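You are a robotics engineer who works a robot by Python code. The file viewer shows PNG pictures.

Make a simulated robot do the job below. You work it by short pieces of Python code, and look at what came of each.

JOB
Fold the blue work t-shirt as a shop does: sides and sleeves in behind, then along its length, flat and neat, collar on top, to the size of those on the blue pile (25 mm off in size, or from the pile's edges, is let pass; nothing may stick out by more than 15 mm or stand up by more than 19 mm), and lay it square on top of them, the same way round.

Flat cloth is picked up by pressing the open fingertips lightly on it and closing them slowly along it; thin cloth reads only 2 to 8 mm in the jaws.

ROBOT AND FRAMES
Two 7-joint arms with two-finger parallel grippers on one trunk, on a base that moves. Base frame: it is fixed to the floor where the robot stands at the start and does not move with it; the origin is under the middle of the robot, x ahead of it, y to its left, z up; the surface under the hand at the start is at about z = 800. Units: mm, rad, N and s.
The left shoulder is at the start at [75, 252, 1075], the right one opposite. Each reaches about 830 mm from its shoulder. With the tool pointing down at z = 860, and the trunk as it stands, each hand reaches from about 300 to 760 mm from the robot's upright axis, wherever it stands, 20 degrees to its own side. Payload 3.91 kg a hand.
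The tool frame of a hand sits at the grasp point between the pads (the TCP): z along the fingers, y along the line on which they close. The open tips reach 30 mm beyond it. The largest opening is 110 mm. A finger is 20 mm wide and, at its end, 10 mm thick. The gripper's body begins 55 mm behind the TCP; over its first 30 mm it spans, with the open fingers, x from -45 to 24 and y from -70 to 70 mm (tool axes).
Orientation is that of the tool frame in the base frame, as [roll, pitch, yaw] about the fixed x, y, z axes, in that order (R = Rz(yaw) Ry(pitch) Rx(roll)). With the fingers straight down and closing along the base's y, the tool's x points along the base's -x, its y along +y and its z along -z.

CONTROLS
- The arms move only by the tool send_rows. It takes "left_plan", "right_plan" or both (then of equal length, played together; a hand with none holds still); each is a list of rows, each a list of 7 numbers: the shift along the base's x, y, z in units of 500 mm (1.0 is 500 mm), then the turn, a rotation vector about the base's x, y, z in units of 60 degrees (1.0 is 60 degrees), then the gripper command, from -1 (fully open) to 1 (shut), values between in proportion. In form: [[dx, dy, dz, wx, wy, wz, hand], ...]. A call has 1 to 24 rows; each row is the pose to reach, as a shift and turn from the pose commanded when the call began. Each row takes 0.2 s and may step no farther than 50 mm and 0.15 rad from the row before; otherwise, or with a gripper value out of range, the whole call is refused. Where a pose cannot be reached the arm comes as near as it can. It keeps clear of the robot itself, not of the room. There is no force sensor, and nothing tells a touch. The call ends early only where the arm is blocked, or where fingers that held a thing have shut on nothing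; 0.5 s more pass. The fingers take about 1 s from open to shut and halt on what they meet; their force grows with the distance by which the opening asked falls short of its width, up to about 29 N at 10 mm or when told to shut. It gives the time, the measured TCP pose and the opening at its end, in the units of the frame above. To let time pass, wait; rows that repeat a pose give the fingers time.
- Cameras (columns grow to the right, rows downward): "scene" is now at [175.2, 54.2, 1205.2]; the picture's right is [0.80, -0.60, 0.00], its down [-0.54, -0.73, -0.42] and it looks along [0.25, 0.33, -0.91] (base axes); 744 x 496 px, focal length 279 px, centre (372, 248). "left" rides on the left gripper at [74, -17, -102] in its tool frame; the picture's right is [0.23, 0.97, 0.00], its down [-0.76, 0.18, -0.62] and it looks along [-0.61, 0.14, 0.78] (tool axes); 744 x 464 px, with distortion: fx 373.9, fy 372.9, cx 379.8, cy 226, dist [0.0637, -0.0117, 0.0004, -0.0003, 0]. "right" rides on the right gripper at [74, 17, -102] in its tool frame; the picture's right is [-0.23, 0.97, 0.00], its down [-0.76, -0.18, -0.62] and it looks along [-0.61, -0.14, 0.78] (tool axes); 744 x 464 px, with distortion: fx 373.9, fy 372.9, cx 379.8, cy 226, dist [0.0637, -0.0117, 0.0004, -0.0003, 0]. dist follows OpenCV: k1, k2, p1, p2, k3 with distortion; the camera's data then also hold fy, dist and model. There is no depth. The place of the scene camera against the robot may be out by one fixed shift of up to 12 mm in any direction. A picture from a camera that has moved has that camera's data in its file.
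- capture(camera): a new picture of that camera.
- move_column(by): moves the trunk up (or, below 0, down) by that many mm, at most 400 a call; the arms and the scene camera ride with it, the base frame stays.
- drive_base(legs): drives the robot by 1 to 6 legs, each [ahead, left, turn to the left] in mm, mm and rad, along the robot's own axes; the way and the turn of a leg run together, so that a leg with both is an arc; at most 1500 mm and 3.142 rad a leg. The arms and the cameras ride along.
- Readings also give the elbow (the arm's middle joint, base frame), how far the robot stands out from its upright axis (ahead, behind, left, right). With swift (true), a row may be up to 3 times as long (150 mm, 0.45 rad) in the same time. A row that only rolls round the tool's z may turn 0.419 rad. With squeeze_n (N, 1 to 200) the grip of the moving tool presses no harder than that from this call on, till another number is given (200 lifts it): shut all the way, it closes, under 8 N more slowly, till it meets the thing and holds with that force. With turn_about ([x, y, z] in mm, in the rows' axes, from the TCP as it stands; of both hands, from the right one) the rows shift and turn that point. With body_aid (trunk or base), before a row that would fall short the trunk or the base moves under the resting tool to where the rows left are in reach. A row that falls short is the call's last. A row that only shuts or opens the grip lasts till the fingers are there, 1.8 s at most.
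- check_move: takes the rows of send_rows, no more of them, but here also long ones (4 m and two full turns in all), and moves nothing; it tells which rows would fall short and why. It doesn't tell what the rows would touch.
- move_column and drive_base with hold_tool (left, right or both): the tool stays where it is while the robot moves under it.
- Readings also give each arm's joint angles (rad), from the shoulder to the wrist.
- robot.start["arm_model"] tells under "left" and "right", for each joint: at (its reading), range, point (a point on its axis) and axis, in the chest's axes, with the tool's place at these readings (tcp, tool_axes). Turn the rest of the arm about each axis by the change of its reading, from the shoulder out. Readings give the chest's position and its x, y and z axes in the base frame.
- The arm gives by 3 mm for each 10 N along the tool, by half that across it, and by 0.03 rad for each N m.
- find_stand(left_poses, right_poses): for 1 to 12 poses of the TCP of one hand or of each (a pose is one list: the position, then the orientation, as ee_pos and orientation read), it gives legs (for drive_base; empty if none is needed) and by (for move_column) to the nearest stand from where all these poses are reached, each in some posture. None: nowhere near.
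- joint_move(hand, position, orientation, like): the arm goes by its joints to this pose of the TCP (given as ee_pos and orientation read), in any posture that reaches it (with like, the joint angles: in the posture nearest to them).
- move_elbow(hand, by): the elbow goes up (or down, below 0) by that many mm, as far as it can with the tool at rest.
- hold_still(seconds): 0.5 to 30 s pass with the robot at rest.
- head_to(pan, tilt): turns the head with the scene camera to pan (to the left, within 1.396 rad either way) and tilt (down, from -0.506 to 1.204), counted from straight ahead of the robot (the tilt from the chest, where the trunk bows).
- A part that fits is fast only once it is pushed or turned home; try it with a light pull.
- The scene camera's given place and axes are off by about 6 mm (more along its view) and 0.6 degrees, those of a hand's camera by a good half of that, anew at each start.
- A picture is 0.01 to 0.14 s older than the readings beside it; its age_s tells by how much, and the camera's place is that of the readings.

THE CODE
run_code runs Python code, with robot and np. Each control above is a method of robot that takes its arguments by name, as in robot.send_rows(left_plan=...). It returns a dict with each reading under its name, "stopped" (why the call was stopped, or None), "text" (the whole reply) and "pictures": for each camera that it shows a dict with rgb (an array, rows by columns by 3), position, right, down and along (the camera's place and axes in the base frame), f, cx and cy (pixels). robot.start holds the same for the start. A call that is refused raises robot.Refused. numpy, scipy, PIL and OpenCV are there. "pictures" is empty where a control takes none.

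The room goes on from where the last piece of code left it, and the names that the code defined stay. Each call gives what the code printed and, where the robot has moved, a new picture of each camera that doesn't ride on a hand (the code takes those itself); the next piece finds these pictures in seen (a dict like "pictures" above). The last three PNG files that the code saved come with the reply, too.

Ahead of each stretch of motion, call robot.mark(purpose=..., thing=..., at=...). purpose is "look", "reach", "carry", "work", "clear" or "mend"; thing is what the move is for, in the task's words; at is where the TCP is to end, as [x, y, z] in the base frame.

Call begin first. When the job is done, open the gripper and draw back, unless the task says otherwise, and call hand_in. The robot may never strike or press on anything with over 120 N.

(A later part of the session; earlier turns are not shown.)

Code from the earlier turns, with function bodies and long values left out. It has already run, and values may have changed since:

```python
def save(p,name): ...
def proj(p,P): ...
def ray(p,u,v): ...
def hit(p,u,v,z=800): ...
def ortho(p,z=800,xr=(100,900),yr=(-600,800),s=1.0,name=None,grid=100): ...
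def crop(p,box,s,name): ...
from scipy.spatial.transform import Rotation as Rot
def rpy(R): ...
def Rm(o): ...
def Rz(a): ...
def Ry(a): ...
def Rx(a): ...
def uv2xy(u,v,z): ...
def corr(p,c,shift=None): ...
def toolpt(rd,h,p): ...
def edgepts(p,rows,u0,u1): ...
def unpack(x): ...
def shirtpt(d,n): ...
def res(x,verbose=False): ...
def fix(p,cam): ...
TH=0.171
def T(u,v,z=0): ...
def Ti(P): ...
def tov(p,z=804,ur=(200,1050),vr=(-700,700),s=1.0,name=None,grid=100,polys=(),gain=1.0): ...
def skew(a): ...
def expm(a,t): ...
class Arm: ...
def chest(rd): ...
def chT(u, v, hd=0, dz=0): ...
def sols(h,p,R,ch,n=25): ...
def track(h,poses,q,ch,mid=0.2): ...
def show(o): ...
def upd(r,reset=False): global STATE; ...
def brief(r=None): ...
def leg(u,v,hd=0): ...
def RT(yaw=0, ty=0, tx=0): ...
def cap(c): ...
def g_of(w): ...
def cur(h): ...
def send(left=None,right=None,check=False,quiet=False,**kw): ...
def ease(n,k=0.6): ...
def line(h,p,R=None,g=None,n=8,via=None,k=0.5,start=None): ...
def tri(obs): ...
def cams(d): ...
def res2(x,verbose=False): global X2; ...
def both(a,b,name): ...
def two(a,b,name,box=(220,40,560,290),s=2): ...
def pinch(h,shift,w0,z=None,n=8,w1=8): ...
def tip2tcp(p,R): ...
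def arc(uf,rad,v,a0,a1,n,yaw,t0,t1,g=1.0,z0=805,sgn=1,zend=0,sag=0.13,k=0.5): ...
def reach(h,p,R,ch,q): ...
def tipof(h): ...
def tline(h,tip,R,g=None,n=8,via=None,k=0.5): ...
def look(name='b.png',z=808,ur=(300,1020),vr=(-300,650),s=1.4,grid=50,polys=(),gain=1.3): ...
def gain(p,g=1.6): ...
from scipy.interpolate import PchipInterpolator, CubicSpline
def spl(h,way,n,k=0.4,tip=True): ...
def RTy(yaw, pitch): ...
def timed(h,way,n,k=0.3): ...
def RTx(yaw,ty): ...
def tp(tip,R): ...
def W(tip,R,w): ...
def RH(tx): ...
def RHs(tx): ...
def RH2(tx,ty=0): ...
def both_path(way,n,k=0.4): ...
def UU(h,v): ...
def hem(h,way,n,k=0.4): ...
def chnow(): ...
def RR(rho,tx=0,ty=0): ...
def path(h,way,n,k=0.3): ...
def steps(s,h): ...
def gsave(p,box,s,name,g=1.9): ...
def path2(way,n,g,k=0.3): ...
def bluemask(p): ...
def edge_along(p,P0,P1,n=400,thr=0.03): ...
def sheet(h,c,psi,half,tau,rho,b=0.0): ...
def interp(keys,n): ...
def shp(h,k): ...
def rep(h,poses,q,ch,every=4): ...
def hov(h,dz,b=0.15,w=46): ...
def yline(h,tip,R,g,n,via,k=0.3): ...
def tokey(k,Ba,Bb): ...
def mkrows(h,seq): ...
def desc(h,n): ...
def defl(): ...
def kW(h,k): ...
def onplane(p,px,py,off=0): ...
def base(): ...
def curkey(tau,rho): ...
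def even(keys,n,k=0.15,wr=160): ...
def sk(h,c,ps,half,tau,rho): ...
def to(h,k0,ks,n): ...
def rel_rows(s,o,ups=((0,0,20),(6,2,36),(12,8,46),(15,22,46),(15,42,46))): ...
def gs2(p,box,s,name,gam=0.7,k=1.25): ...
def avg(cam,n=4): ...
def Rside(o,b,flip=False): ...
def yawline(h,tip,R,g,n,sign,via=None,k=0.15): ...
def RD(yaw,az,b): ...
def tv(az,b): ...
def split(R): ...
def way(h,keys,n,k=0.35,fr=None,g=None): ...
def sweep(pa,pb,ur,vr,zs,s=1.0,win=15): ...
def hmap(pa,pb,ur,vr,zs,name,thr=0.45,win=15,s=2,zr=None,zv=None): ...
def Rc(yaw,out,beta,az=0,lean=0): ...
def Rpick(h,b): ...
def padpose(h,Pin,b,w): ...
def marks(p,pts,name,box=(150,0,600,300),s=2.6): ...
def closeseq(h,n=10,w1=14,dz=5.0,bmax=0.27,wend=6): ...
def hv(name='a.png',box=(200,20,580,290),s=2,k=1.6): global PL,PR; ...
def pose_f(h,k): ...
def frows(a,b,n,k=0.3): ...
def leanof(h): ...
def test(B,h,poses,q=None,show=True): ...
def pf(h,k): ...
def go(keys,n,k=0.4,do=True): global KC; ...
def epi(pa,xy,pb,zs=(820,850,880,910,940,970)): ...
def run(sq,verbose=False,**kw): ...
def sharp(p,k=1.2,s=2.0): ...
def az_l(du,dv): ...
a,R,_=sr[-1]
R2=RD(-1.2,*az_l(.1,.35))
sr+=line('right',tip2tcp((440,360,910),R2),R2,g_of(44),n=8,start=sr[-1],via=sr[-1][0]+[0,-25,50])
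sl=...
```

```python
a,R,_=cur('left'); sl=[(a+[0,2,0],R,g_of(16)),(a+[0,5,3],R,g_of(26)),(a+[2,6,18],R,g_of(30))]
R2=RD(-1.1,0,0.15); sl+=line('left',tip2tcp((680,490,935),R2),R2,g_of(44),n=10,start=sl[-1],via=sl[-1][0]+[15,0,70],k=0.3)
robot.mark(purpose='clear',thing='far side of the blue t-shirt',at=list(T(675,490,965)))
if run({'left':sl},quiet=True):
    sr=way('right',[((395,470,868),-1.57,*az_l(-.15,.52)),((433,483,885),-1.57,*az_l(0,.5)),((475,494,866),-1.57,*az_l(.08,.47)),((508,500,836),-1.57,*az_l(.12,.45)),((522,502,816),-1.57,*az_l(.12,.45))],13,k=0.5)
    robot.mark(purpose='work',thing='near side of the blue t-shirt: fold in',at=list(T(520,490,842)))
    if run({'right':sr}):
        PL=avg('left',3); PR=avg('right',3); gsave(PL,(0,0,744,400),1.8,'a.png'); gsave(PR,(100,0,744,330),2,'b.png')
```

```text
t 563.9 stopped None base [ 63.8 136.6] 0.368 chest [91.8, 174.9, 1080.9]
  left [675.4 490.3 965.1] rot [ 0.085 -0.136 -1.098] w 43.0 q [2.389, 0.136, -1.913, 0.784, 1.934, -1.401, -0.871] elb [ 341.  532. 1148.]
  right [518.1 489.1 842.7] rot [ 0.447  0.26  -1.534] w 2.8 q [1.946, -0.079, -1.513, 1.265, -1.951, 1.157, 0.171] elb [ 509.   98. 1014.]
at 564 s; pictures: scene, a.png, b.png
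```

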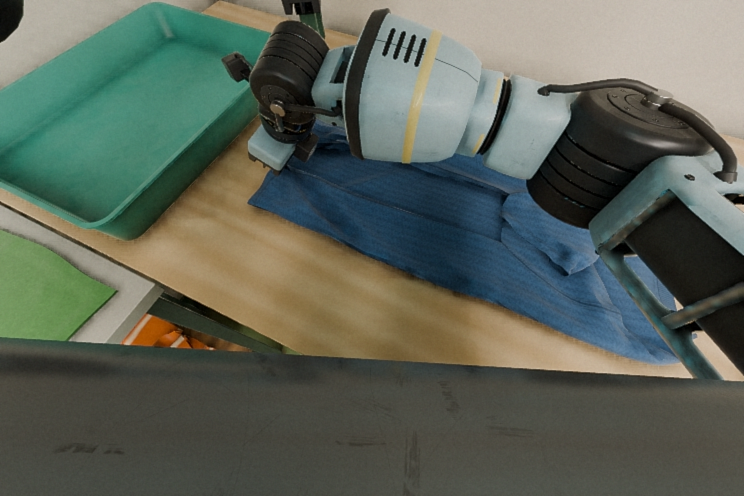

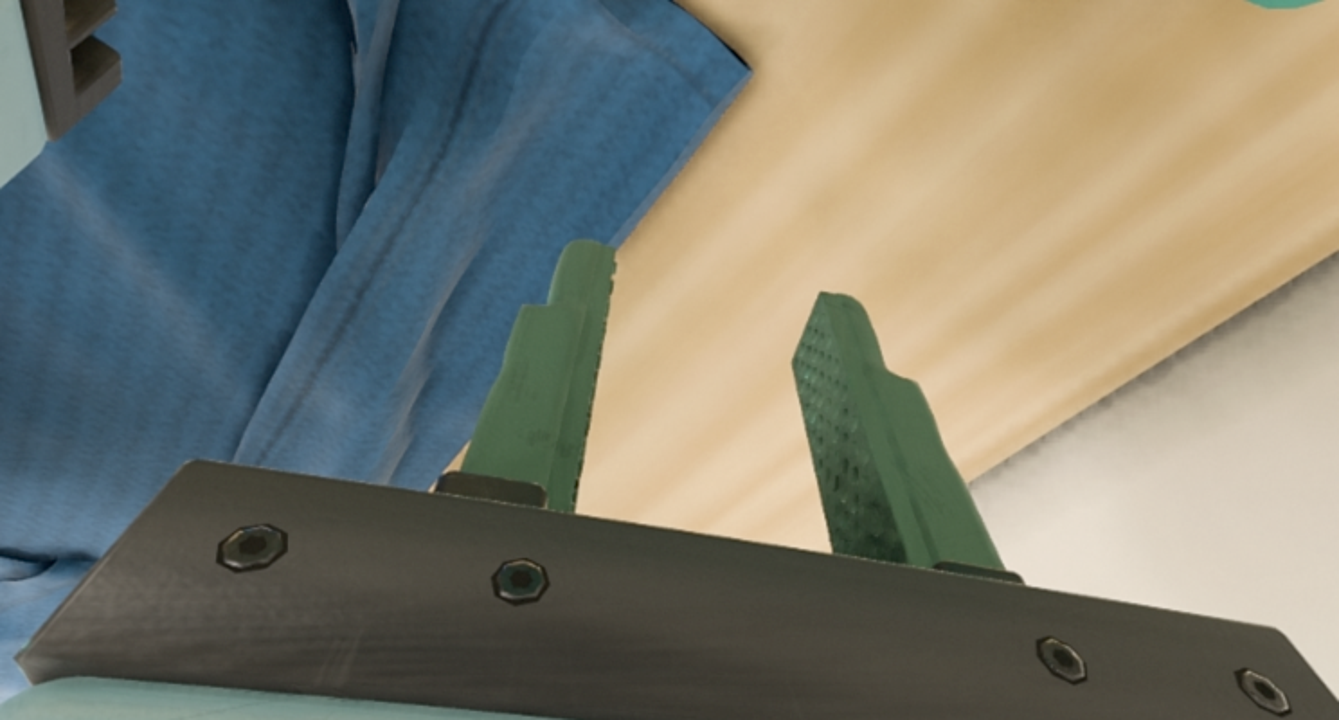

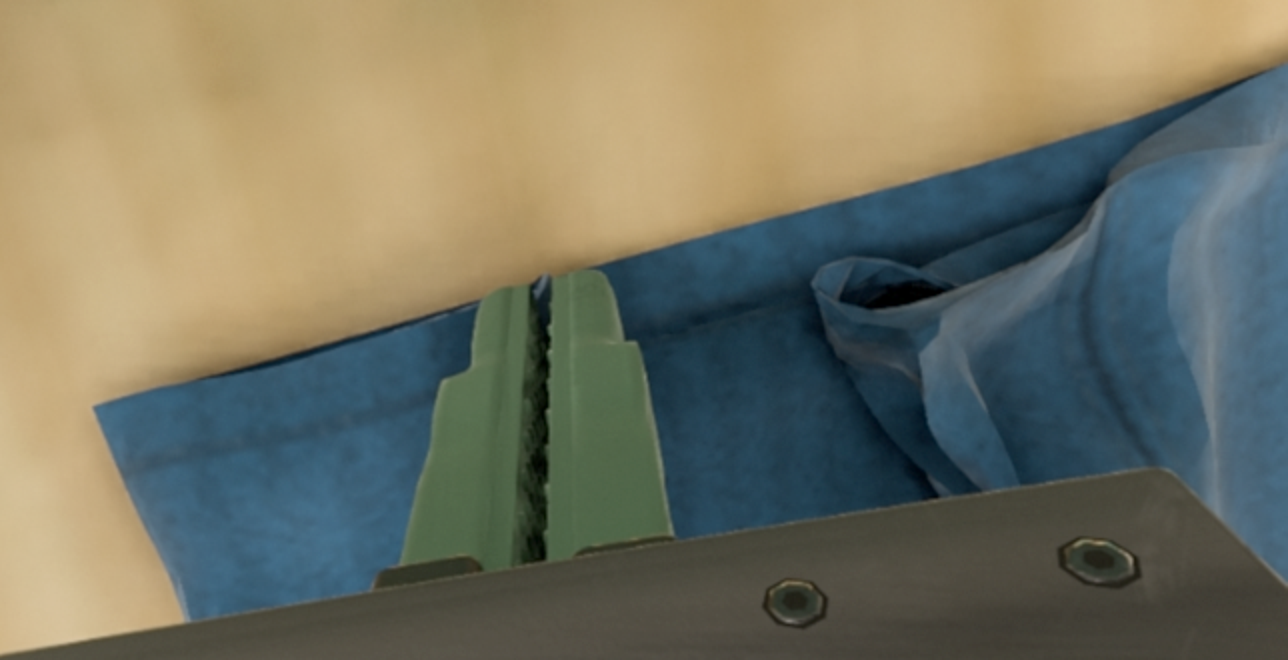

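```python
a,R,_=cur('right'); sr=[(a+[2,0,0],R,g_of(16)),(a+[8,0,3],R,g_of(28)),(a+[10,0,16],R,g_of(32))]
R2=RD(-0.6,*az_l(.0,.3)); sr+=line('right',tip2tcp((470,470,905),R2),R2,g_of(44),n=9,start=sr[-1],via=sr[-1][0]+[0,-10,50],k=0.3)
robot.mark(purpose='clear',thing='near side of the blue t-shirt',at=list(T(470,462,934)))
if run({'right':sr}):
    PL=avg('left',4); PR=avg('right',4); S=avg('scene',4)
    tov(PL,z=810,ur=(400,740),vr=(60,540),s=2.2,name='a.png',grid=50,gain=1.8); gsave(PR,(0,0,744,400),1.8,'b.png'); tov(S,z=810,ur=(380,760),vr=(-200,560),s=1.8,name='c.png',grid=50,gain=1.6)
```

```text
t 567.1 stopped None base [ 63.8 136.6] 0.368 chest [91.8, 175.0, 1080.9]
  left [675.5 490.3 965. ] rot [ 0.085 -0.136 -1.098] w 43.0 q [2.389, 0.136, -1.913, 0.784, 1.934, -1.401, -0.871] elb [ 341.  532. 1148.]
  right [470.1 460.6 934. ] rot [ 0.291  0.086 -0.594] w 44.8 q [2.14, -0.084, -1.449, 1.358, -1.656, 1.401, -0.73] elb [ 514.  101. 1079.]
at 567 s; pictures: scene, a.png, b.png, c.png
```

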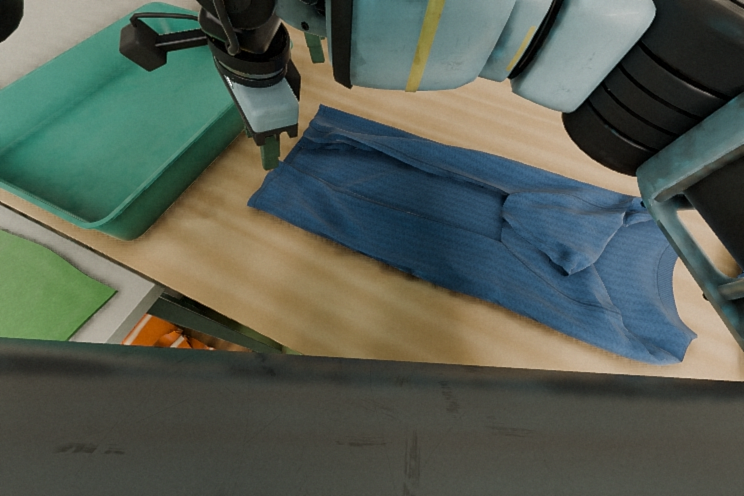

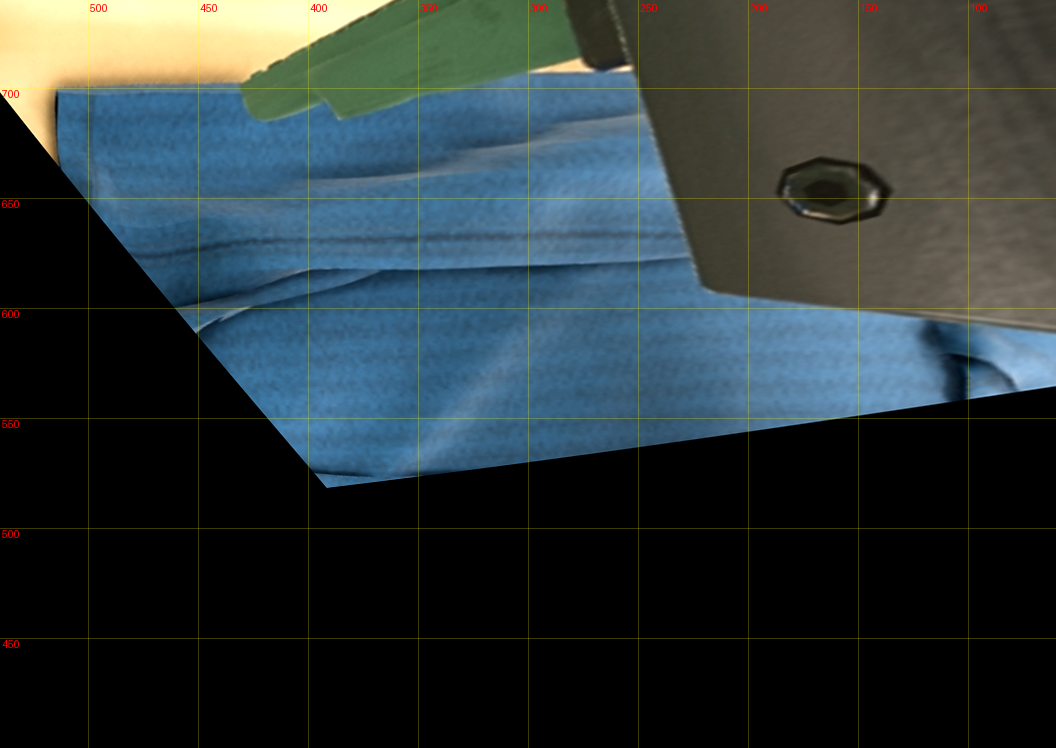

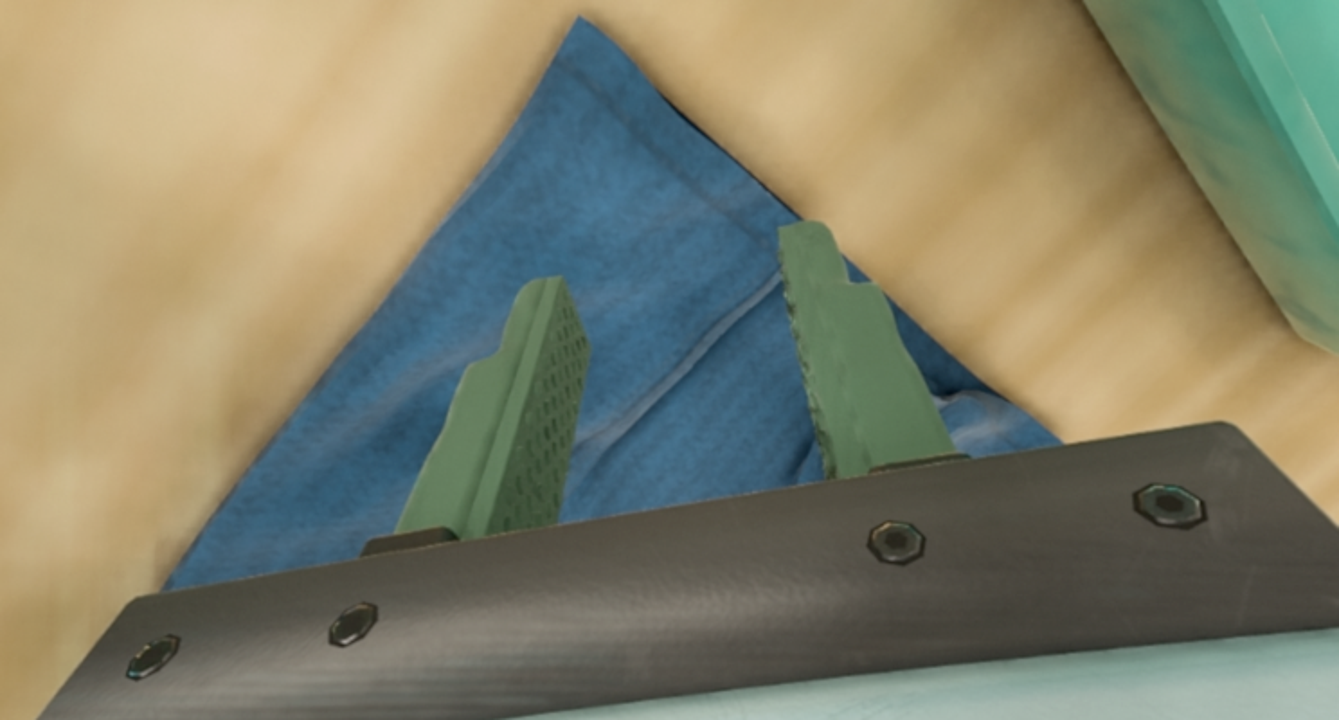

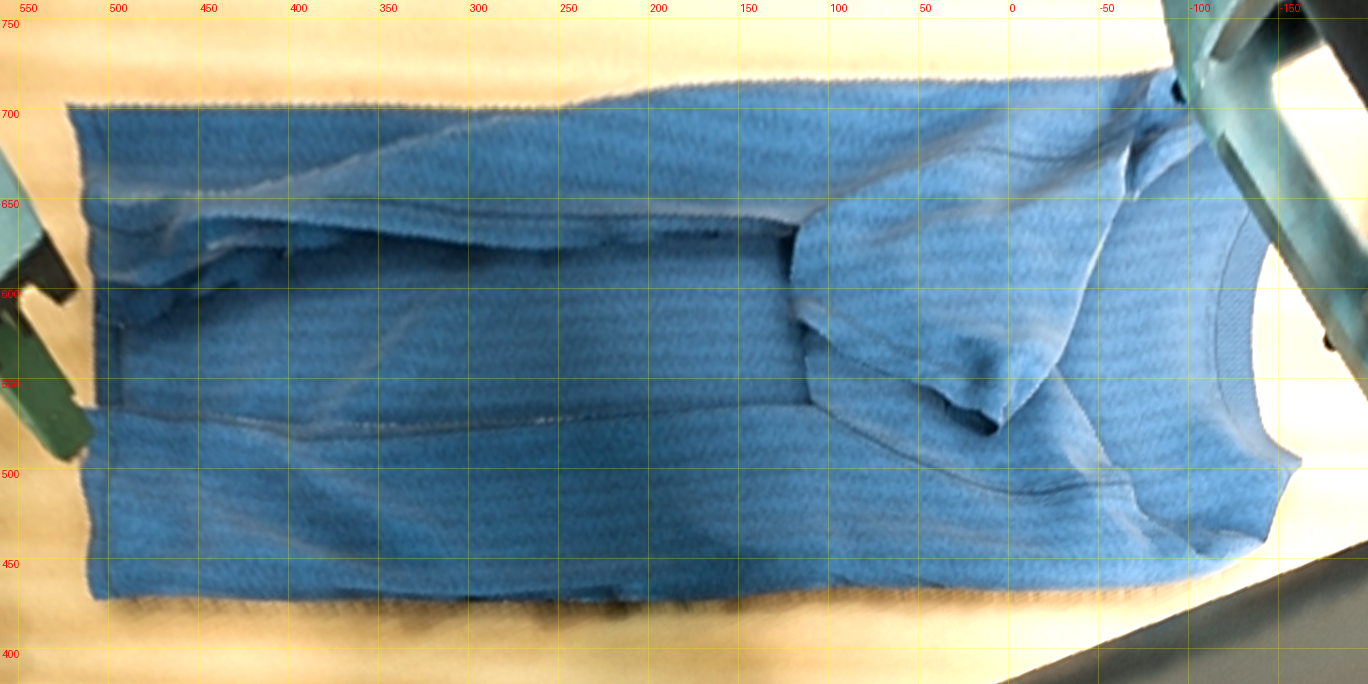

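```python
print(tri([(PL,750/1.8,68/1.8),(S,321,104)]),tri([(PR,580/1.8,16/1.8),(S,247.5,204.5)]))
def RE(yaw,dv,du=0.0):
    """end pinch: closes along v; fingers point toward +v by dv (about u) and toward +u by du (about the closing line)"""
    return Rx(dv)@Ry(-du)@RT(yaw)
print(RE(0,0.3)[:,2].round(2),RE(0,0,0.3)[:,2].round(2))
for B in [base(),(70,142,0.41),(72,146,0.43)]:
    print(B)
    for dv,du,tip in((-0.11,0,(470,500,808)),(-0.25,0,(470,480,808)),(-0.11,0.1,(470,500,808))):
        R=RE(0,dv,du); test(B,'right',[(a,b) for a,b,_ in line('right',tip2tcp(tip,R),R,n=6)])
    for dv,du,tip in((-0.11,0,(638,500,808)),(-0.25,0,(638,480,808))):
        R=RE(0,dv,du); test(B,'left',[(a,b) for a,b,_ in line('left',tip2tcp(tip,R),R,n=6)])
```

```text
(array([695.7, 515.7, 815.5]), [array([-0.2, -1.3]), array([ 0.3, -0.2])]) (array([426.5, 506.5, 811.7]), [array([1.1, 3.4]), array([-0.9,  0.4])])
[ 0.    0.3  -0.96] [ 0.3   0.   -0.96]
(np.float64(63.78185967605336), np.float64(136.63924903286113), 0.368)
    right bad [(3, 6), (4, 29), (5, 41)] q [ 1.98 -0.37 -1.51  0.81 -1.74  1.64 -1.53] wr [ 515.  169. 1023.] elb [ 445.  173. 1031.]
    right bad [(3, 13), (4, 36), (5, 50)] q [ 1.96 -0.37 -1.48  0.79 -1.77  1.77 -1.52] wr [ 519.  166. 1021.] elb [ 444.  173. 1027.]
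    right bad [(3, 6), (4, 29), (5, 43)] q [ 1.96 -0.37 -1.48  0.86 -1.87  1.67 -1.48] wr [ 501.  175. 1024.] elb [ 444.  173. 1025.]
    left bad [] q [ 2.    0.22 -1.45  0.81  1.53 -1.54  0.2 ] wr [ 675.  155. 1027.] elb [ 331.  558. 1035.]
    left bad [] q [ 1.97  0.23 -1.39  0.78  1.61 -1.53  0.17] wr [ 679.  165. 1021.] elb [ 330.  558. 1027.]
(70, 142, 0.41)
    right bad [(4, 5), (5, 20)] q [ 1.96 -0.37 -1.44  0.8  -1.81  1.68 -1.53] wr [ 518.  166. 1028.] elb [ 449.  194. 1026.]
    right bad [(4, 14), (5, 30)] q [ 1.97 -0.37 -1.49  0.78 -1.75  1.79 -1.52] wr [ 521.  165. 1020.] elb [ 449.  194. 1028.]
    right bad [(4, 5), (5, 21)] q [ 1.94 -0.37 -1.44  0.86 -1.92  1.71 -1.48] wr [ 500.  175. 1027.] elb [ 448.  194. 1021.]
    left bad [] q [ 2.    0.16 -1.45  0.77  1.52 -1.54  0.19] wr [ 673.  124. 1027.] elb [ 331.  554. 1035.]
    left bad [] q [ 1.97  0.16 -1.39  0.74  1.6  -1.53  0.15] wr [ 677.  133. 1021.] elb [ 330.  554. 1027.]
(72, 146, 0.43)
    right bad [(5, 7)] q [ 2.02 -0.37 -1.57  0.81 -1.66  1.63 -1.53] wr [ 515.  169. 1027.] elb [ 451.  206. 1041.]
    right bad [(4, 4), (5, 19)] q [ 1.95 -0.37 -1.45  0.78 -1.8   1.81 -1.53] wr [ 523.  164. 1022.] elb [ 450.  205. 1025.]
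    right bad [(5, 7)] q [ 2.02 -0.37 -1.57  0.87 -1.76  1.64 -1.47] wr [ 496.  178. 1026.] elb [ 451.  206. 1039.]
    left bad [] q [ 2.    0.12 -1.44  0.74  1.52 -1.54  0.18] wr [ 672.  108. 1027.] elb [ 331.  552. 1035.]
    left bad [] q [ 1.97  0.12 -1.38  0.71  1.59 -1.53  0.15] wr [ 676.  117. 1021.] elb [ 330.  552. 1028.]
at 567 s; pictures: none, as the robot has not moved
```

```python
for B in [(66,140,0.5),(66,140,0.55),(70,142,0.58)]:
    print(B)
    for dv,du,tip in((-0.11,0,(470,497,808)),(-0.22,0,(470,478,808))):
        R=RE(0,dv,du); test(B,'right',[(a,b) for a,b,_ in line('right',tip2tcp(tip,R),R,n=6)])
    for dv,du,tip in((-0.11,0.0,(638,502,808)),(-0.11,0.15,(638,502,808)),(-0.22,0.15,(638,482,808))):
        R=RE(0,dv,du); test(B,'left',[(a,b) for a,b,_ in line('left',tip2tcp(tip,R),R,n=6)])
R=RE(0,-0.11); p=tip2tcp((470,497,808),R)
print(robot.find_stand(right_poses=[list(T(*p))+list(Rot.from_matrix(Rz(TH)@R).as_euler('xyz'))]))
```

```text
(66, 140, 0.5)
    right bad [] q [ 2.09 -0.31 -1.7   0.83 -1.5   1.57 -1.51] wr [ 537.  141. 1027.] elb [ 458.  214. 1058.]
    right bad [] q [ 2.1  -0.34 -1.74  0.78 -1.46  1.66 -1.54] wr [ 540.  145. 1023.] elb [ 451.  220. 1059.]
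    left bad [(0, 6), (1, 3)] q [ 2.03 -0.21 -1.4   0.19  1.48 -1.53 -0.11] wr [ 686.   65. 1027.] elb [ 335.  463. 1048.]
    left bad [(2, 8), (3, 13), (4, 18), (5, 21)] q [ 2.03 -0.26 -1.16  0.06  1.28 -1.43 -0.19] wr [ 686.   72. 1024.] elb [ 338.  449. 1054.]
    left bad [(0, 3), (2, 6), (3, 11), (4, 17), (5, 20)] q [ 2.02 -0.25 -1.07  0.07  1.29 -1.45 -0.2 ] wr [ 687.   76. 1019.] elb [ 337.  452. 1054.]
(66, 140, 0.55)
    right bad [] q [ 2.1  -0.21 -1.71  0.94 -1.49  1.56 -1.45] wr [ 544.  114. 1027.] elb [ 479.  215. 1061.]
    right bad [] q [ 2.12 -0.24 -1.76  0.89 -1.43  1.64 -1.47] wr [ 546.  118. 1023.] elb [ 472.  220. 1064.]
    left bad [(0, 18), (1, 17), (2, 16), (3, 15), (4, 14), (5, 14)] q [ 2.04 -0.32 -1.22  0.06  1.29 -1.53 -0.18] wr [ 675.   35. 1027.] elb [ 326.  442. 1055.]
    left bad [(0, 15), (1, 9), (3, 4), (4, 9), (5, 12)] q [ 2.01 -0.33 -0.13  0.06  0.23 -1.43 -0.22] wr [ 677.   42. 1024.] elb [ 323.  462. 1066.]
    left bad [(0, 16), (1, 11), (4, 7), (5, 11)] q [ 2.02 -0.3  -1.11  0.06  1.32 -1.43 -0.2 ] wr [ 678.   45. 1020.] elb [ 325.  449. 1053.]
(70, 142, 0.58)
    right bad [] q [ 2.11 -0.15 -1.72  1.02 -1.48  1.55 -1.39] wr [ 542.   98. 1027.] elb [ 495.  216. 1064.]
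    right bad [] q [ 2.13 -0.18 -1.76  0.98 -1.42  1.63 -1.41] wr [ 545.  102. 1023.] elb [ 490.  221. 1067.]
    left bad [(0, 23), (1, 22), (2, 21), (3, 20), (4, 19), (5, 19)] q [ 1.99 -0.18 -1.29  0.42  1.34 -1.56  0.  ] wr [ 665.   18. 1027.] elb [ 308.  494. 1036.]
    left bad [(0, 21), (1, 13), (2, 3), (4, 6), (5, 9)] q [ 2.03 -0.34 -1.18  0.06  1.28 -1.4  -0.19] wr [ 670.   23. 1024.] elb [ 322.  446. 1054.]
    left bad [(0, 21), (1, 16), (2, 7)] q [ 1.94 -0.09 -1.23  0.59  1.39 -1.44  0.07] wr [ 660.   31. 1020.] elb [ 296.  521. 1020.]
{'stopped': None, 'text': 'legs: [[0.0, 225.0, 0.0]]\nby: 0.0', 'legs': [[0.0, 225.0, 0.0]], 'by': 0.0, 'pictures': {}}
at 567 s; pictures: scene
```

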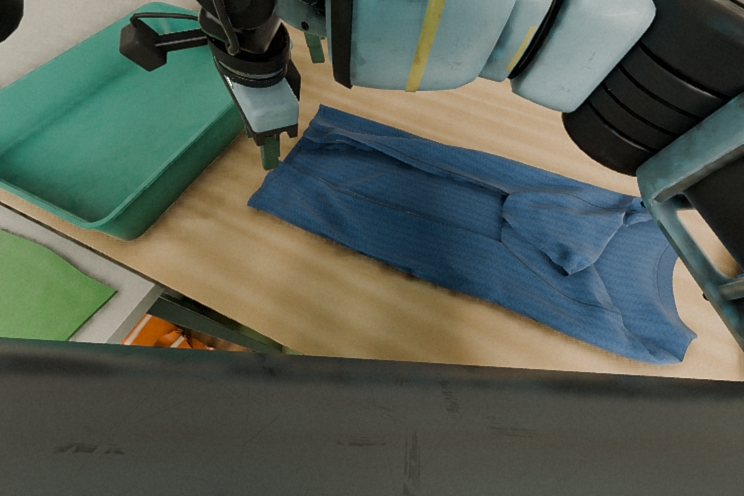

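```python
OUT={'left':np.array([0,1.,0]),'right':np.array([-np.sin(.7),np.cos(.7),0])}; YAW={'left':0.0,'right':0.7}; LEAN={'left':0.05,'right':0.42}; LAZ={'left':0.0,'right':0.7}
PIN={'left':np.array([638,477,809.5]),'right':np.array([462,477,809.5])}; WW={'left':50,'right':58}; BB={'left':0.11,'right':0.085}
sq={}
for h in('left','right'):
    a,R,g=padpose(h,PIN[h]+[0,0,42],BB[h],WW[h]); sq[h]=line(h,a,R,g,n=13,k=0.4)
robot.mark(purpose='reach',thing='hem of the blue t-shirt',at=list(T(638,500,840)))
if run(sq):
    PL=avg('left',3); PR=avg('right',3)
    for h,p,n in(('left',PL,'a.png'),('right',PR,'b.png')):
        marks(p,[PIN[h],PIN[h]+OUT[h]*WW[h]-[0,0,5]],n,box=(100,0,650,320),s=2.3)
```

```text
NOT RUN {'left': array([9.036, 0.106]), 'right': array([7.128, 0.134])} right hand would fall short: row 10, 11, 12, 13 (row 10: the arm would meet the robot's body; short by 5.0 mm and 0.105 rad; no clear posture reaches the last pose from here; it does with the base 71.0 mm ahead and 71.0 to the left; it does with the tool turned by [-0.035, 0.244, 0.052] rad about the base axes; with body_aid the robot looks for a place from which the rows are in reach)
at 567 s; pictures: scene
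```

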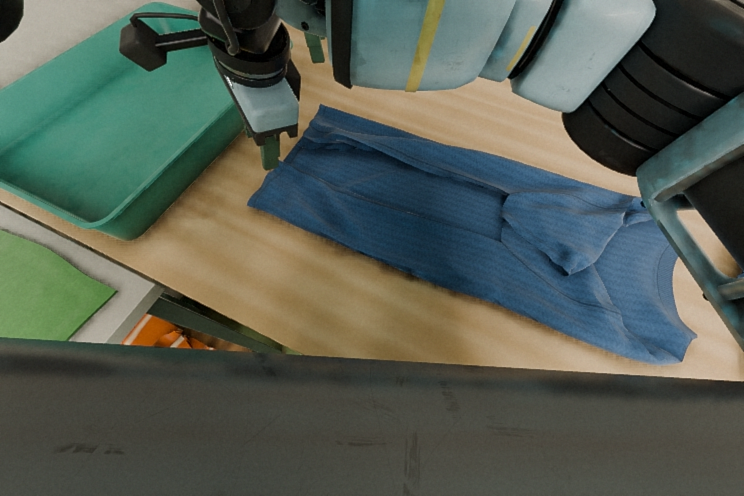

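```python
def chk(sq): return robot.check_move(**{h+'_plan':mkrows(h,sq[h]) for h in sq})['text']
for d in (0.6,0.7,0.8,0.9,1.0):
    for lean in (0.25,0.32,0.4,0.5):
        OUT['right']=np.array([-np.sin(d),np.cos(d),0]); YAW['right']=d; LAZ['right']=d; LEAN['right']=lean
        sq={}
        for h in('left','right'):
            a,R,g=padpose(h,PIN[h]+[0,0,42],BB[h],WW[h]); sq[h]=line(h,a,R,g,n=5,k=0.4)+[padpose(h,PIN[h],BB[h],WW[h]),padpose(h,PIN[h],0.2,10)]
        print(d,lean,chk(sq)[:150])
```

```text
0.6 0.25 right hand would fall short: row 3, 4, 5, 6, 7 (row 3: the arm would meet the robot's body; short by 8.0 mm and 0.14 rad; no clear posture reaches the
0.6 0.32 right hand would fall short: row 3, 4, 5, 6, 7 (row 3: the arm would meet the robot's body; short by 3.0 mm and 0.052 rad; no clear posture reaches th
0.6 0.4 right hand would fall short: row 4, 5, 6, 7 (row 4: the arm would meet the robot's body; short by 16.0 mm and 0.279 rad; no clear posture reaches the 
0.6 0.5 right hand would fall short: row 4, 5, 6, 7 (row 4: the arm would meet the robot's body; short by 17.0 mm and 0.314 rad; no clear posture reaches the 
0.7 0.25 right hand would fall short: row 3, 4, 5, 6, 7 (row 3: the arm would meet the robot's body; short by 6.0 mm and 0.105 rad; no clear posture reaches th
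0.7 0.32 right hand would fall short: row 4, 5, 6, 7 (row 4: the arm would meet the robot's body; short by 16.0 mm and 0.314 rad; no clear posture reaches the 
0.7 0.4 right hand would fall short: row 4, 5, 6, 7 (row 4: the arm would meet the robot's body; short by 8.0 mm and 0.157 rad; no clear posture reaches the l
0.7 0.5 right hand would fall short: row 5 (row 5: the arm would meet the robot's body; short by 3.0 mm and 0.052 rad; another posture of the arm reaches the 
0.8 0.25 right hand would fall short: row 4, 5, 6, 7 (row 4: the arm would meet the robot's body; short by 16.0 mm and 0.297 rad; no clear posture reaches the 
0.8 0.32 right hand would fall short: row 4, 5, 6, 7 (row 4: the arm would meet the robot's body; short by 5.0 mm and 0.105 rad; no clear posture reaches the l
0.8 0.4 every row is in reach
0.8 0.5 every row is in reach
0.9 0.25 right hand would fall short: row 4, 5, 6, 7 (row 4: the arm would meet the robot's body; short by 8.0 mm and 0.175 rad; no clear posture reaches the l
0.9 0.32 every row is in reach
0.9 0.4 every row is in reach
0.9 0.5 every row is in reach
1.0 0.25 right hand would fall short: row 5 (row 5: the arm would meet the robot's body; short by 11.0 mm and 0.244 rad; another posture of the arm reaches the
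1.0 0.32 every row is in reach
1.0 0.4 every row is in reach
1.0 0.5 every row is in reach
at 567 s; pictures: scene
```

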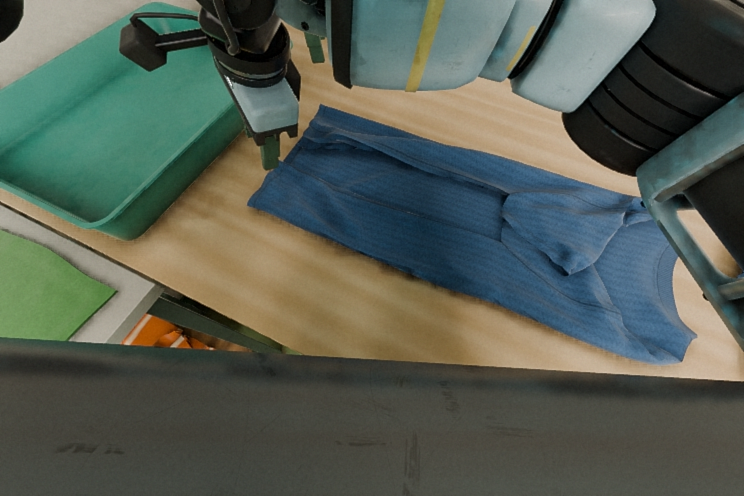

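```python
d=0.8; OUT['right']=np.array([-np.sin(d),np.cos(d),0]); YAW['right']=d; LAZ['right']=d; LEAN['right']=0.47; PIN['right']=np.array([465,480,810.])
sq={}
for h in('left','right'):
    a,R,g=padpose(h,PIN[h]+[0,0,42],BB[h],WW[h]); sq[h]=line(h,a,R,g,n=14,k=0.4)
if run(sq):
    PL=avg('left',3); PR=avg('right',3)
    for h,p,n in(('left',PL,'a.png'),('right',PR,'b.png')):
        marks(p,[PIN[h],PIN[h]+OUT[h]*WW[h]-[0,0,5]],n,box=(100,0,650,320),s=2.3)
```

```text
t 570.4 stopped None base [ 63.8 136.6] 0.368 chest [91.7, 174.9, 1081.4]
  left [636.5 505.  879.3] rot [-0.111 -0.052  0.001] w 49.0 q [2.306, 0.265, -1.998, 0.956, 2.039, -1.293, 0.222] elb [ 325.  573. 1118.]
  right [433.  491.7 876.4] rot [ 0.11  -0.476  0.808] w 57.7 q [2.061, -0.274, -1.588, 1.391, -2.1, 1.482, -1.904] elb [ 475.  152. 1051.]
at 570 s; pictures: scene, a.png, b.png
```

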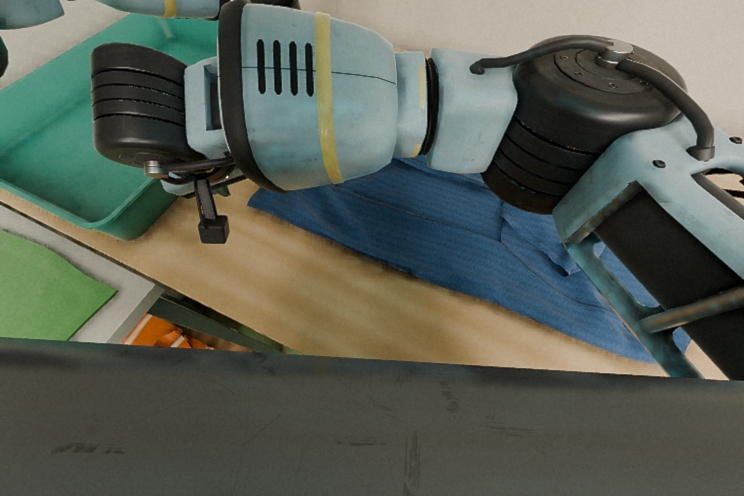

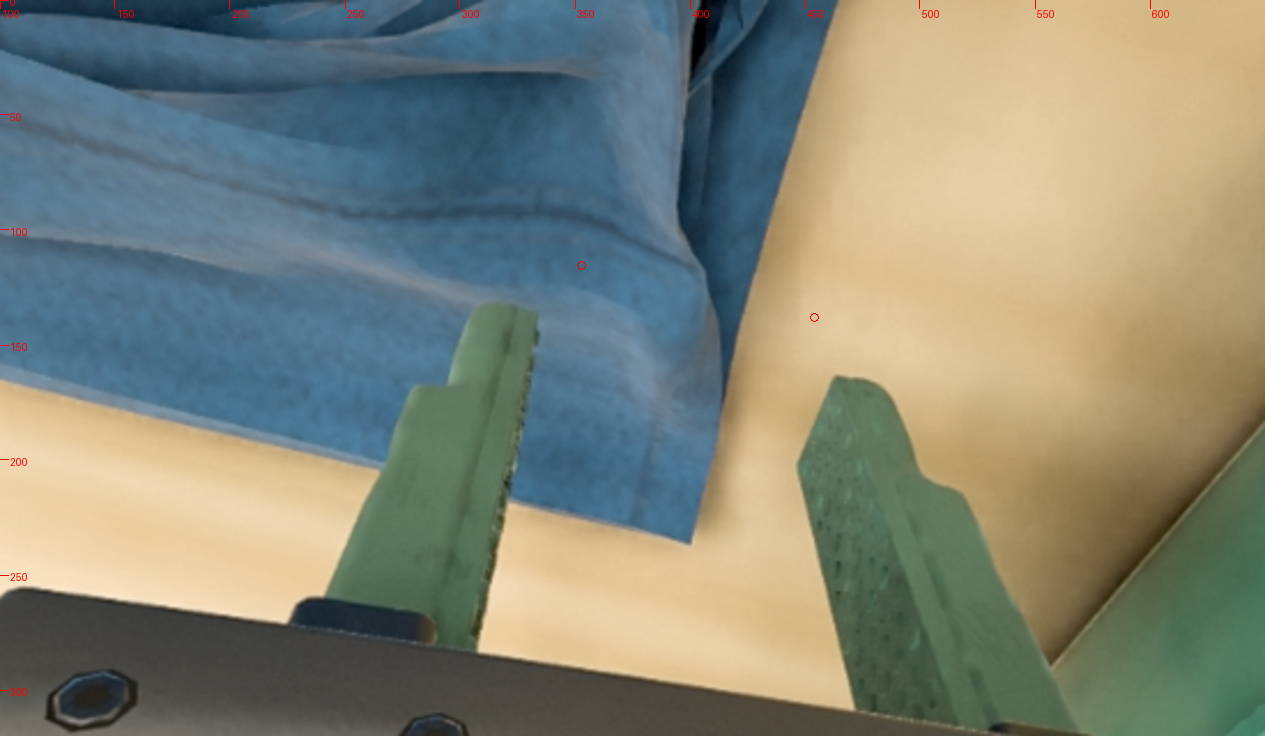

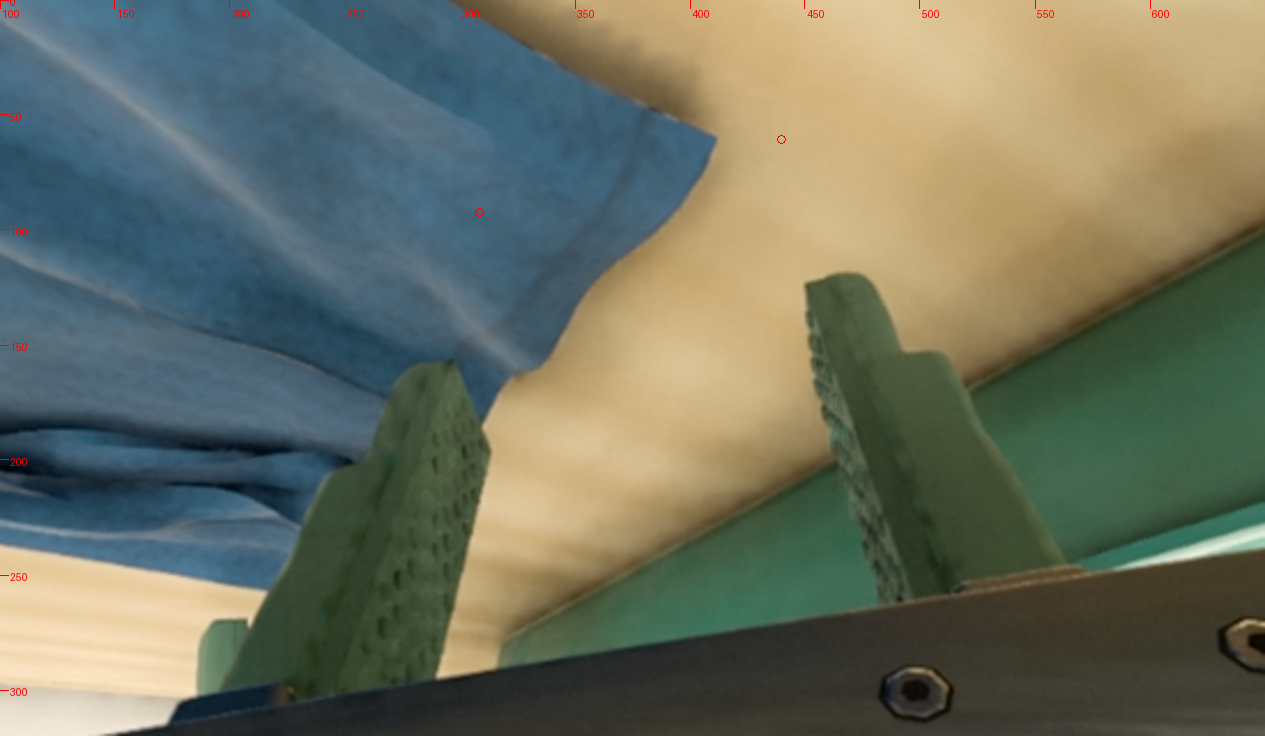

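```python
PIN['left']=np.array([634,474,809.3]); WW['left']=50; PIN['right'][2]=808.7
sq={h:desc(h,5) for h in('left','right')}
for h in sq: sq[h].append(sq[h][-1])
if run(sq,quiet=True): defl(); hv()
```

```text
left defl [0.  0.5 2.6] pads [array([634.1, 475. , 811.8]), array([634.2, 523.7, 806.4])]
right defl [-0.2 -0.7  1.4] pads [array([464.9, 479.3, 810.1]), array([423.4, 519.7, 805.2])]
at 572 s; pictures: scene, a.png
```

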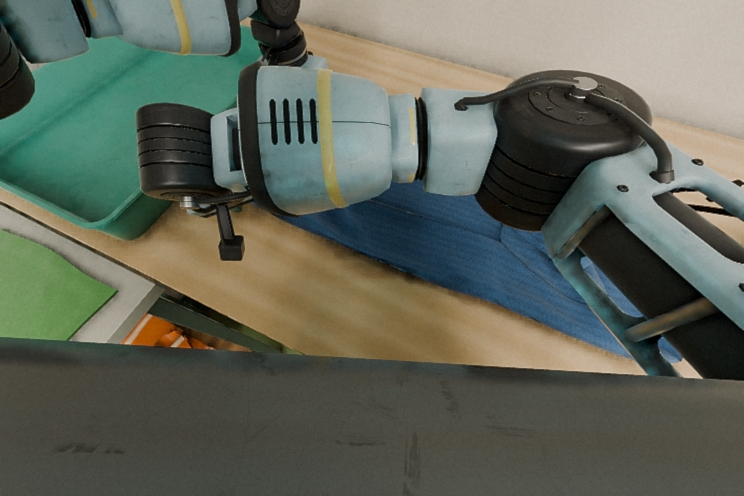

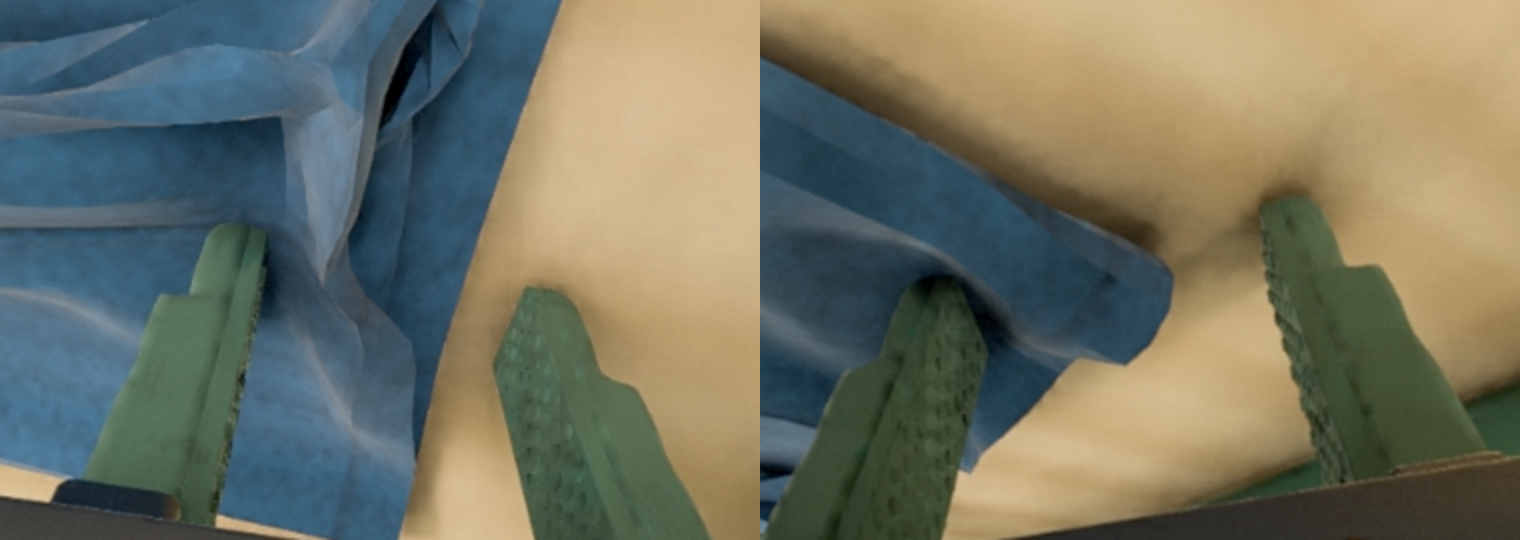

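```python
sq={'left':closeseq('left',n=11,w1=14,dz=7.2,bmax=0.3,wend=6),'right':closeseq('right',n=11,w1=14,dz=5.8,bmax=0.22,wend=4)}
if run(sq): defl(); hv()
```

```text
t 574.9 stopped None base [ 63.9 136.5] 0.368 chest [91.4, 174.8, 1081.0]
  left [633.  487.2 838.8] rot [-0.3   -0.044  0.009] w 5.9 q [2.192, 0.29, -1.932, 0.922, 2.133, -1.243, 0.145] elb [ 324.  580. 1082.]
  right [448.2 476.3 834.7] rot [-0.018 -0.532  0.832] w 6.6 q [1.941, -0.279, -1.611, 1.367, -2.26, 1.578, -1.967] elb [ 470.  151. 1013.]
left defl [0.5 0.  1.9] pads [array([634.4, 475.5, 811. ]), array([634.4, 481.1, 809.3])]
right defl [-0.7 -0.4  0.4] pads [array([464.2, 479.7, 809.3]), array([459.6, 484.2, 807.9])]
at 575 s; pictures: scene, a.png
```

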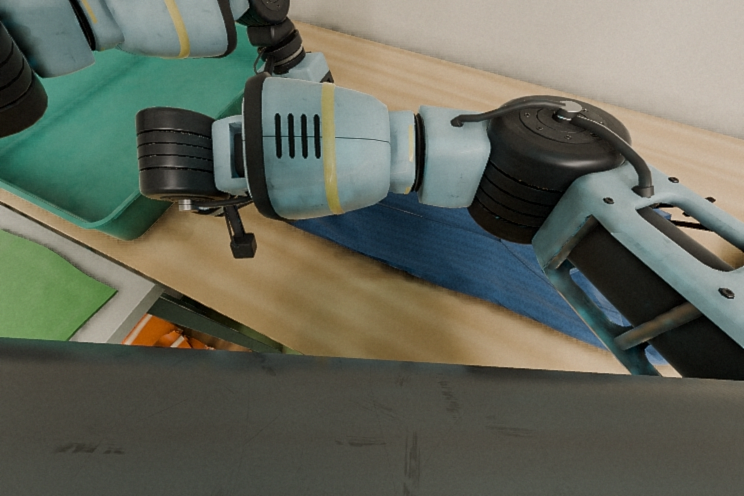

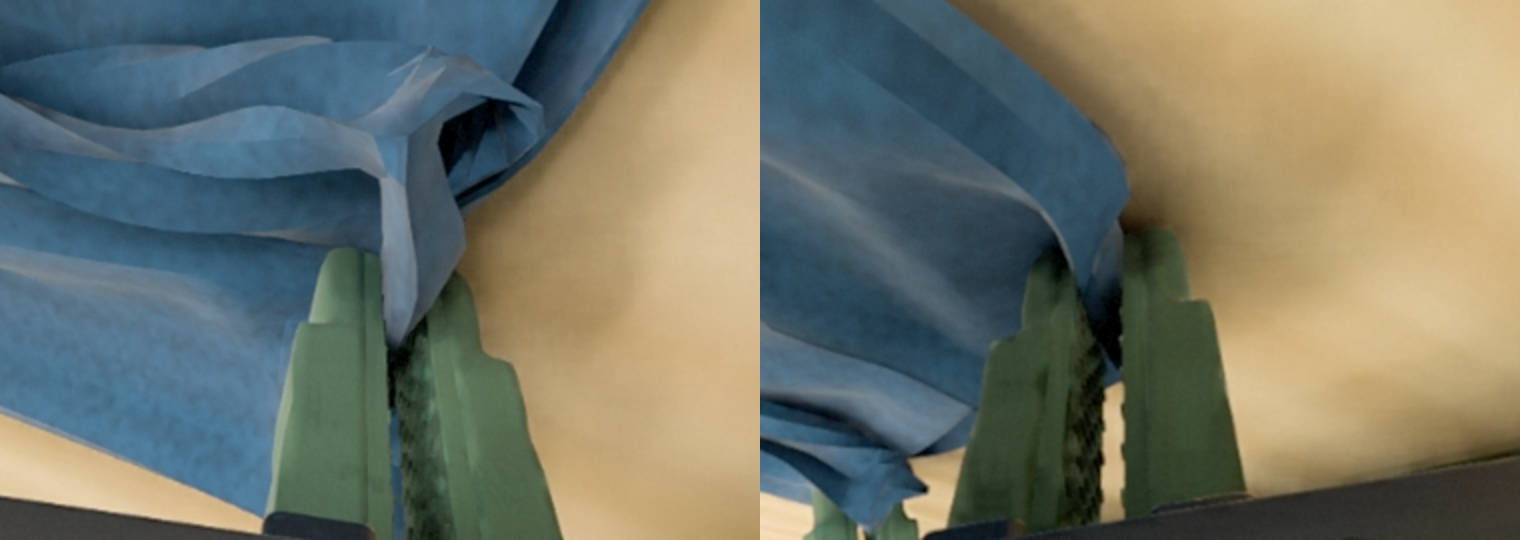

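```python
def pg(h,k):
    v,hh,ul,ur,yr,ldu,ldv,rdu,rdv=k
    if h=='left': tip=(ul,v,808+hh); R=RD(0.0,*az_l(ldu,ldv))
    else: tip=(ur,v,808+hh); R=RD(yr,*az_l(rdu,rdv))
    return tip2tcp(tip,R),R
for h in('left','right'): print(h,leanof(h),tipof(h).round(1))
(dl,_),(dr,yr)=leanof('left'),leanof('right')
KG=np.array([480,1,634,462,yr,dl[0],dl[1],dr[0],dr[1]])
def gg(keys,n,k=0.4,do=True):
    global KG
    f=PchipInterpolator(np.linspace(0,1,len(keys)+1),np.array([KG]+list(keys),float))
    sq={h:[(*pg(h,f(s)),1.0) for s in np.clip(ease(n,k),0,1)] for h in('left','right')}
    if not do: print([steps(sq[h],h) for h in sq],chk(sq)); return
    if run(sq): KG=np.array(keys[-1],float); return True
G=[(450,40,635,460,0.7,0.05,-0.3,0.35,0.35),(390,102,637,458,0.5,0.05,-0.35,0.15,0.5),(315,175,638,457,0.28,0.1,-0.45,0.0,0.62),(250,240,638,457,0.1,0.1,-0.55,-0.08,0.7),(190,282,638,457,0,0.1,-0.6,-0.1,0.7),(125,245,638,457,-0.15,0.1,-0.55,-0.08,0.62),(55,172,638,457,-0.35,0.05,-0.35,0,0.48),(-20,100,638,457,-0.6,0,-0.1,0.1,0.35),(-72,50,638,457,-0.75,0,0.15,0.15,0.3),(-96,22,638,457,-0.8,0,0.25,0.18,0.25)]
for B in [base(),(66,15,-0.05),(68,0,-0.1)]:
    print(B)
    for h in('left','right'): test(B,h,[pg(h,k) for k in G])
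robot.mark(purpose='work',thing='blue t-shirt: fold the hem over to the collar',at=list(T(638,-96,860)))
if gg(G[:3],11): hv(box=(0,0,744,330),s=1); S=avg('scene',3); gsave(S,(150,0,600,330),2.8,'b.png')
```

```text
left (array([ 0.051, -0.3  ]), np.float64(0.007558299639100152)) [634.  478.3 808.3]
right (array([0.476, 0.198]), np.float64(0.8528743749111323)) [462.5 482.4 808.2]
(np.float64(63.86338440032515), np.float64(136.52369073877364), 0.368)
    left bad [(6, 36), (7, 123), (8, 221), (9, 263)] q [ 1.97 -0.37 -1.51  0.94  1.33 -1.65  1.48] wr [ 476. -186. 1025.] elb [ 370.  365. 1027.]
    right bad [(6, 4), (7, 33), (8, 37), (9, 37)] q [ 1.77  1.89 -1.43  2.48 -1.58  1.07 -1.4 ] wr [ 265. -430. 1035.] elb [ 273. -402. 1101.]
(66, 15, -0.05)
    left bad [(9, 7)] q [ 2.07 -0.37 -1.57  0.58  1.39 -1.74  0.99] wr [ 573. -130. 1044.] elb [ 442.  100. 1055.]
    right bad [(0, 236), (1, 99)] q [ 2.02  0.74 -1.58  2.33 -1.85  1.31 -0.78] wr [ 360. -147. 1040.] elb [ 379. -456. 1045.]
(68, 0, -0.1)
    left bad [] q [ 2.12 -0.23 -1.69  0.76  1.54 -1.71  1.09] wr [ 582.  -93. 1043.] elb [ 470.  108. 1066.]
    right bad [(0, 261), (1, 158), (2, 27)] q [ 2.06  0.63 -1.61  2.28 -1.84  1.29 -0.76] wr [ 363. -114. 1040.] elb [ 383. -457. 1051.]
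t 578.0 stopped None base [ 63.8 136.6] 0.368 chest [91.8, 175.2, 1081.0]
  left [ 635.5  328.  1010.9] rot [-0.447 -0.098 -0.006] w 5.9 q [2.431, 0.15, -1.773, 1.054, 2.262, -1.293, 0.452] elb [ 335.  534. 1165.]
  right [ 457.1  297.1 1007.4] rot [ 0.616 -0.092  0.271] w 6.3 q [1.833, 0.386, -0.951, 2.154, -1.813, 1.578, -1.44] elb [552. -55. 996.]
at 579 s; pictures: scene, a.png, b.png
```

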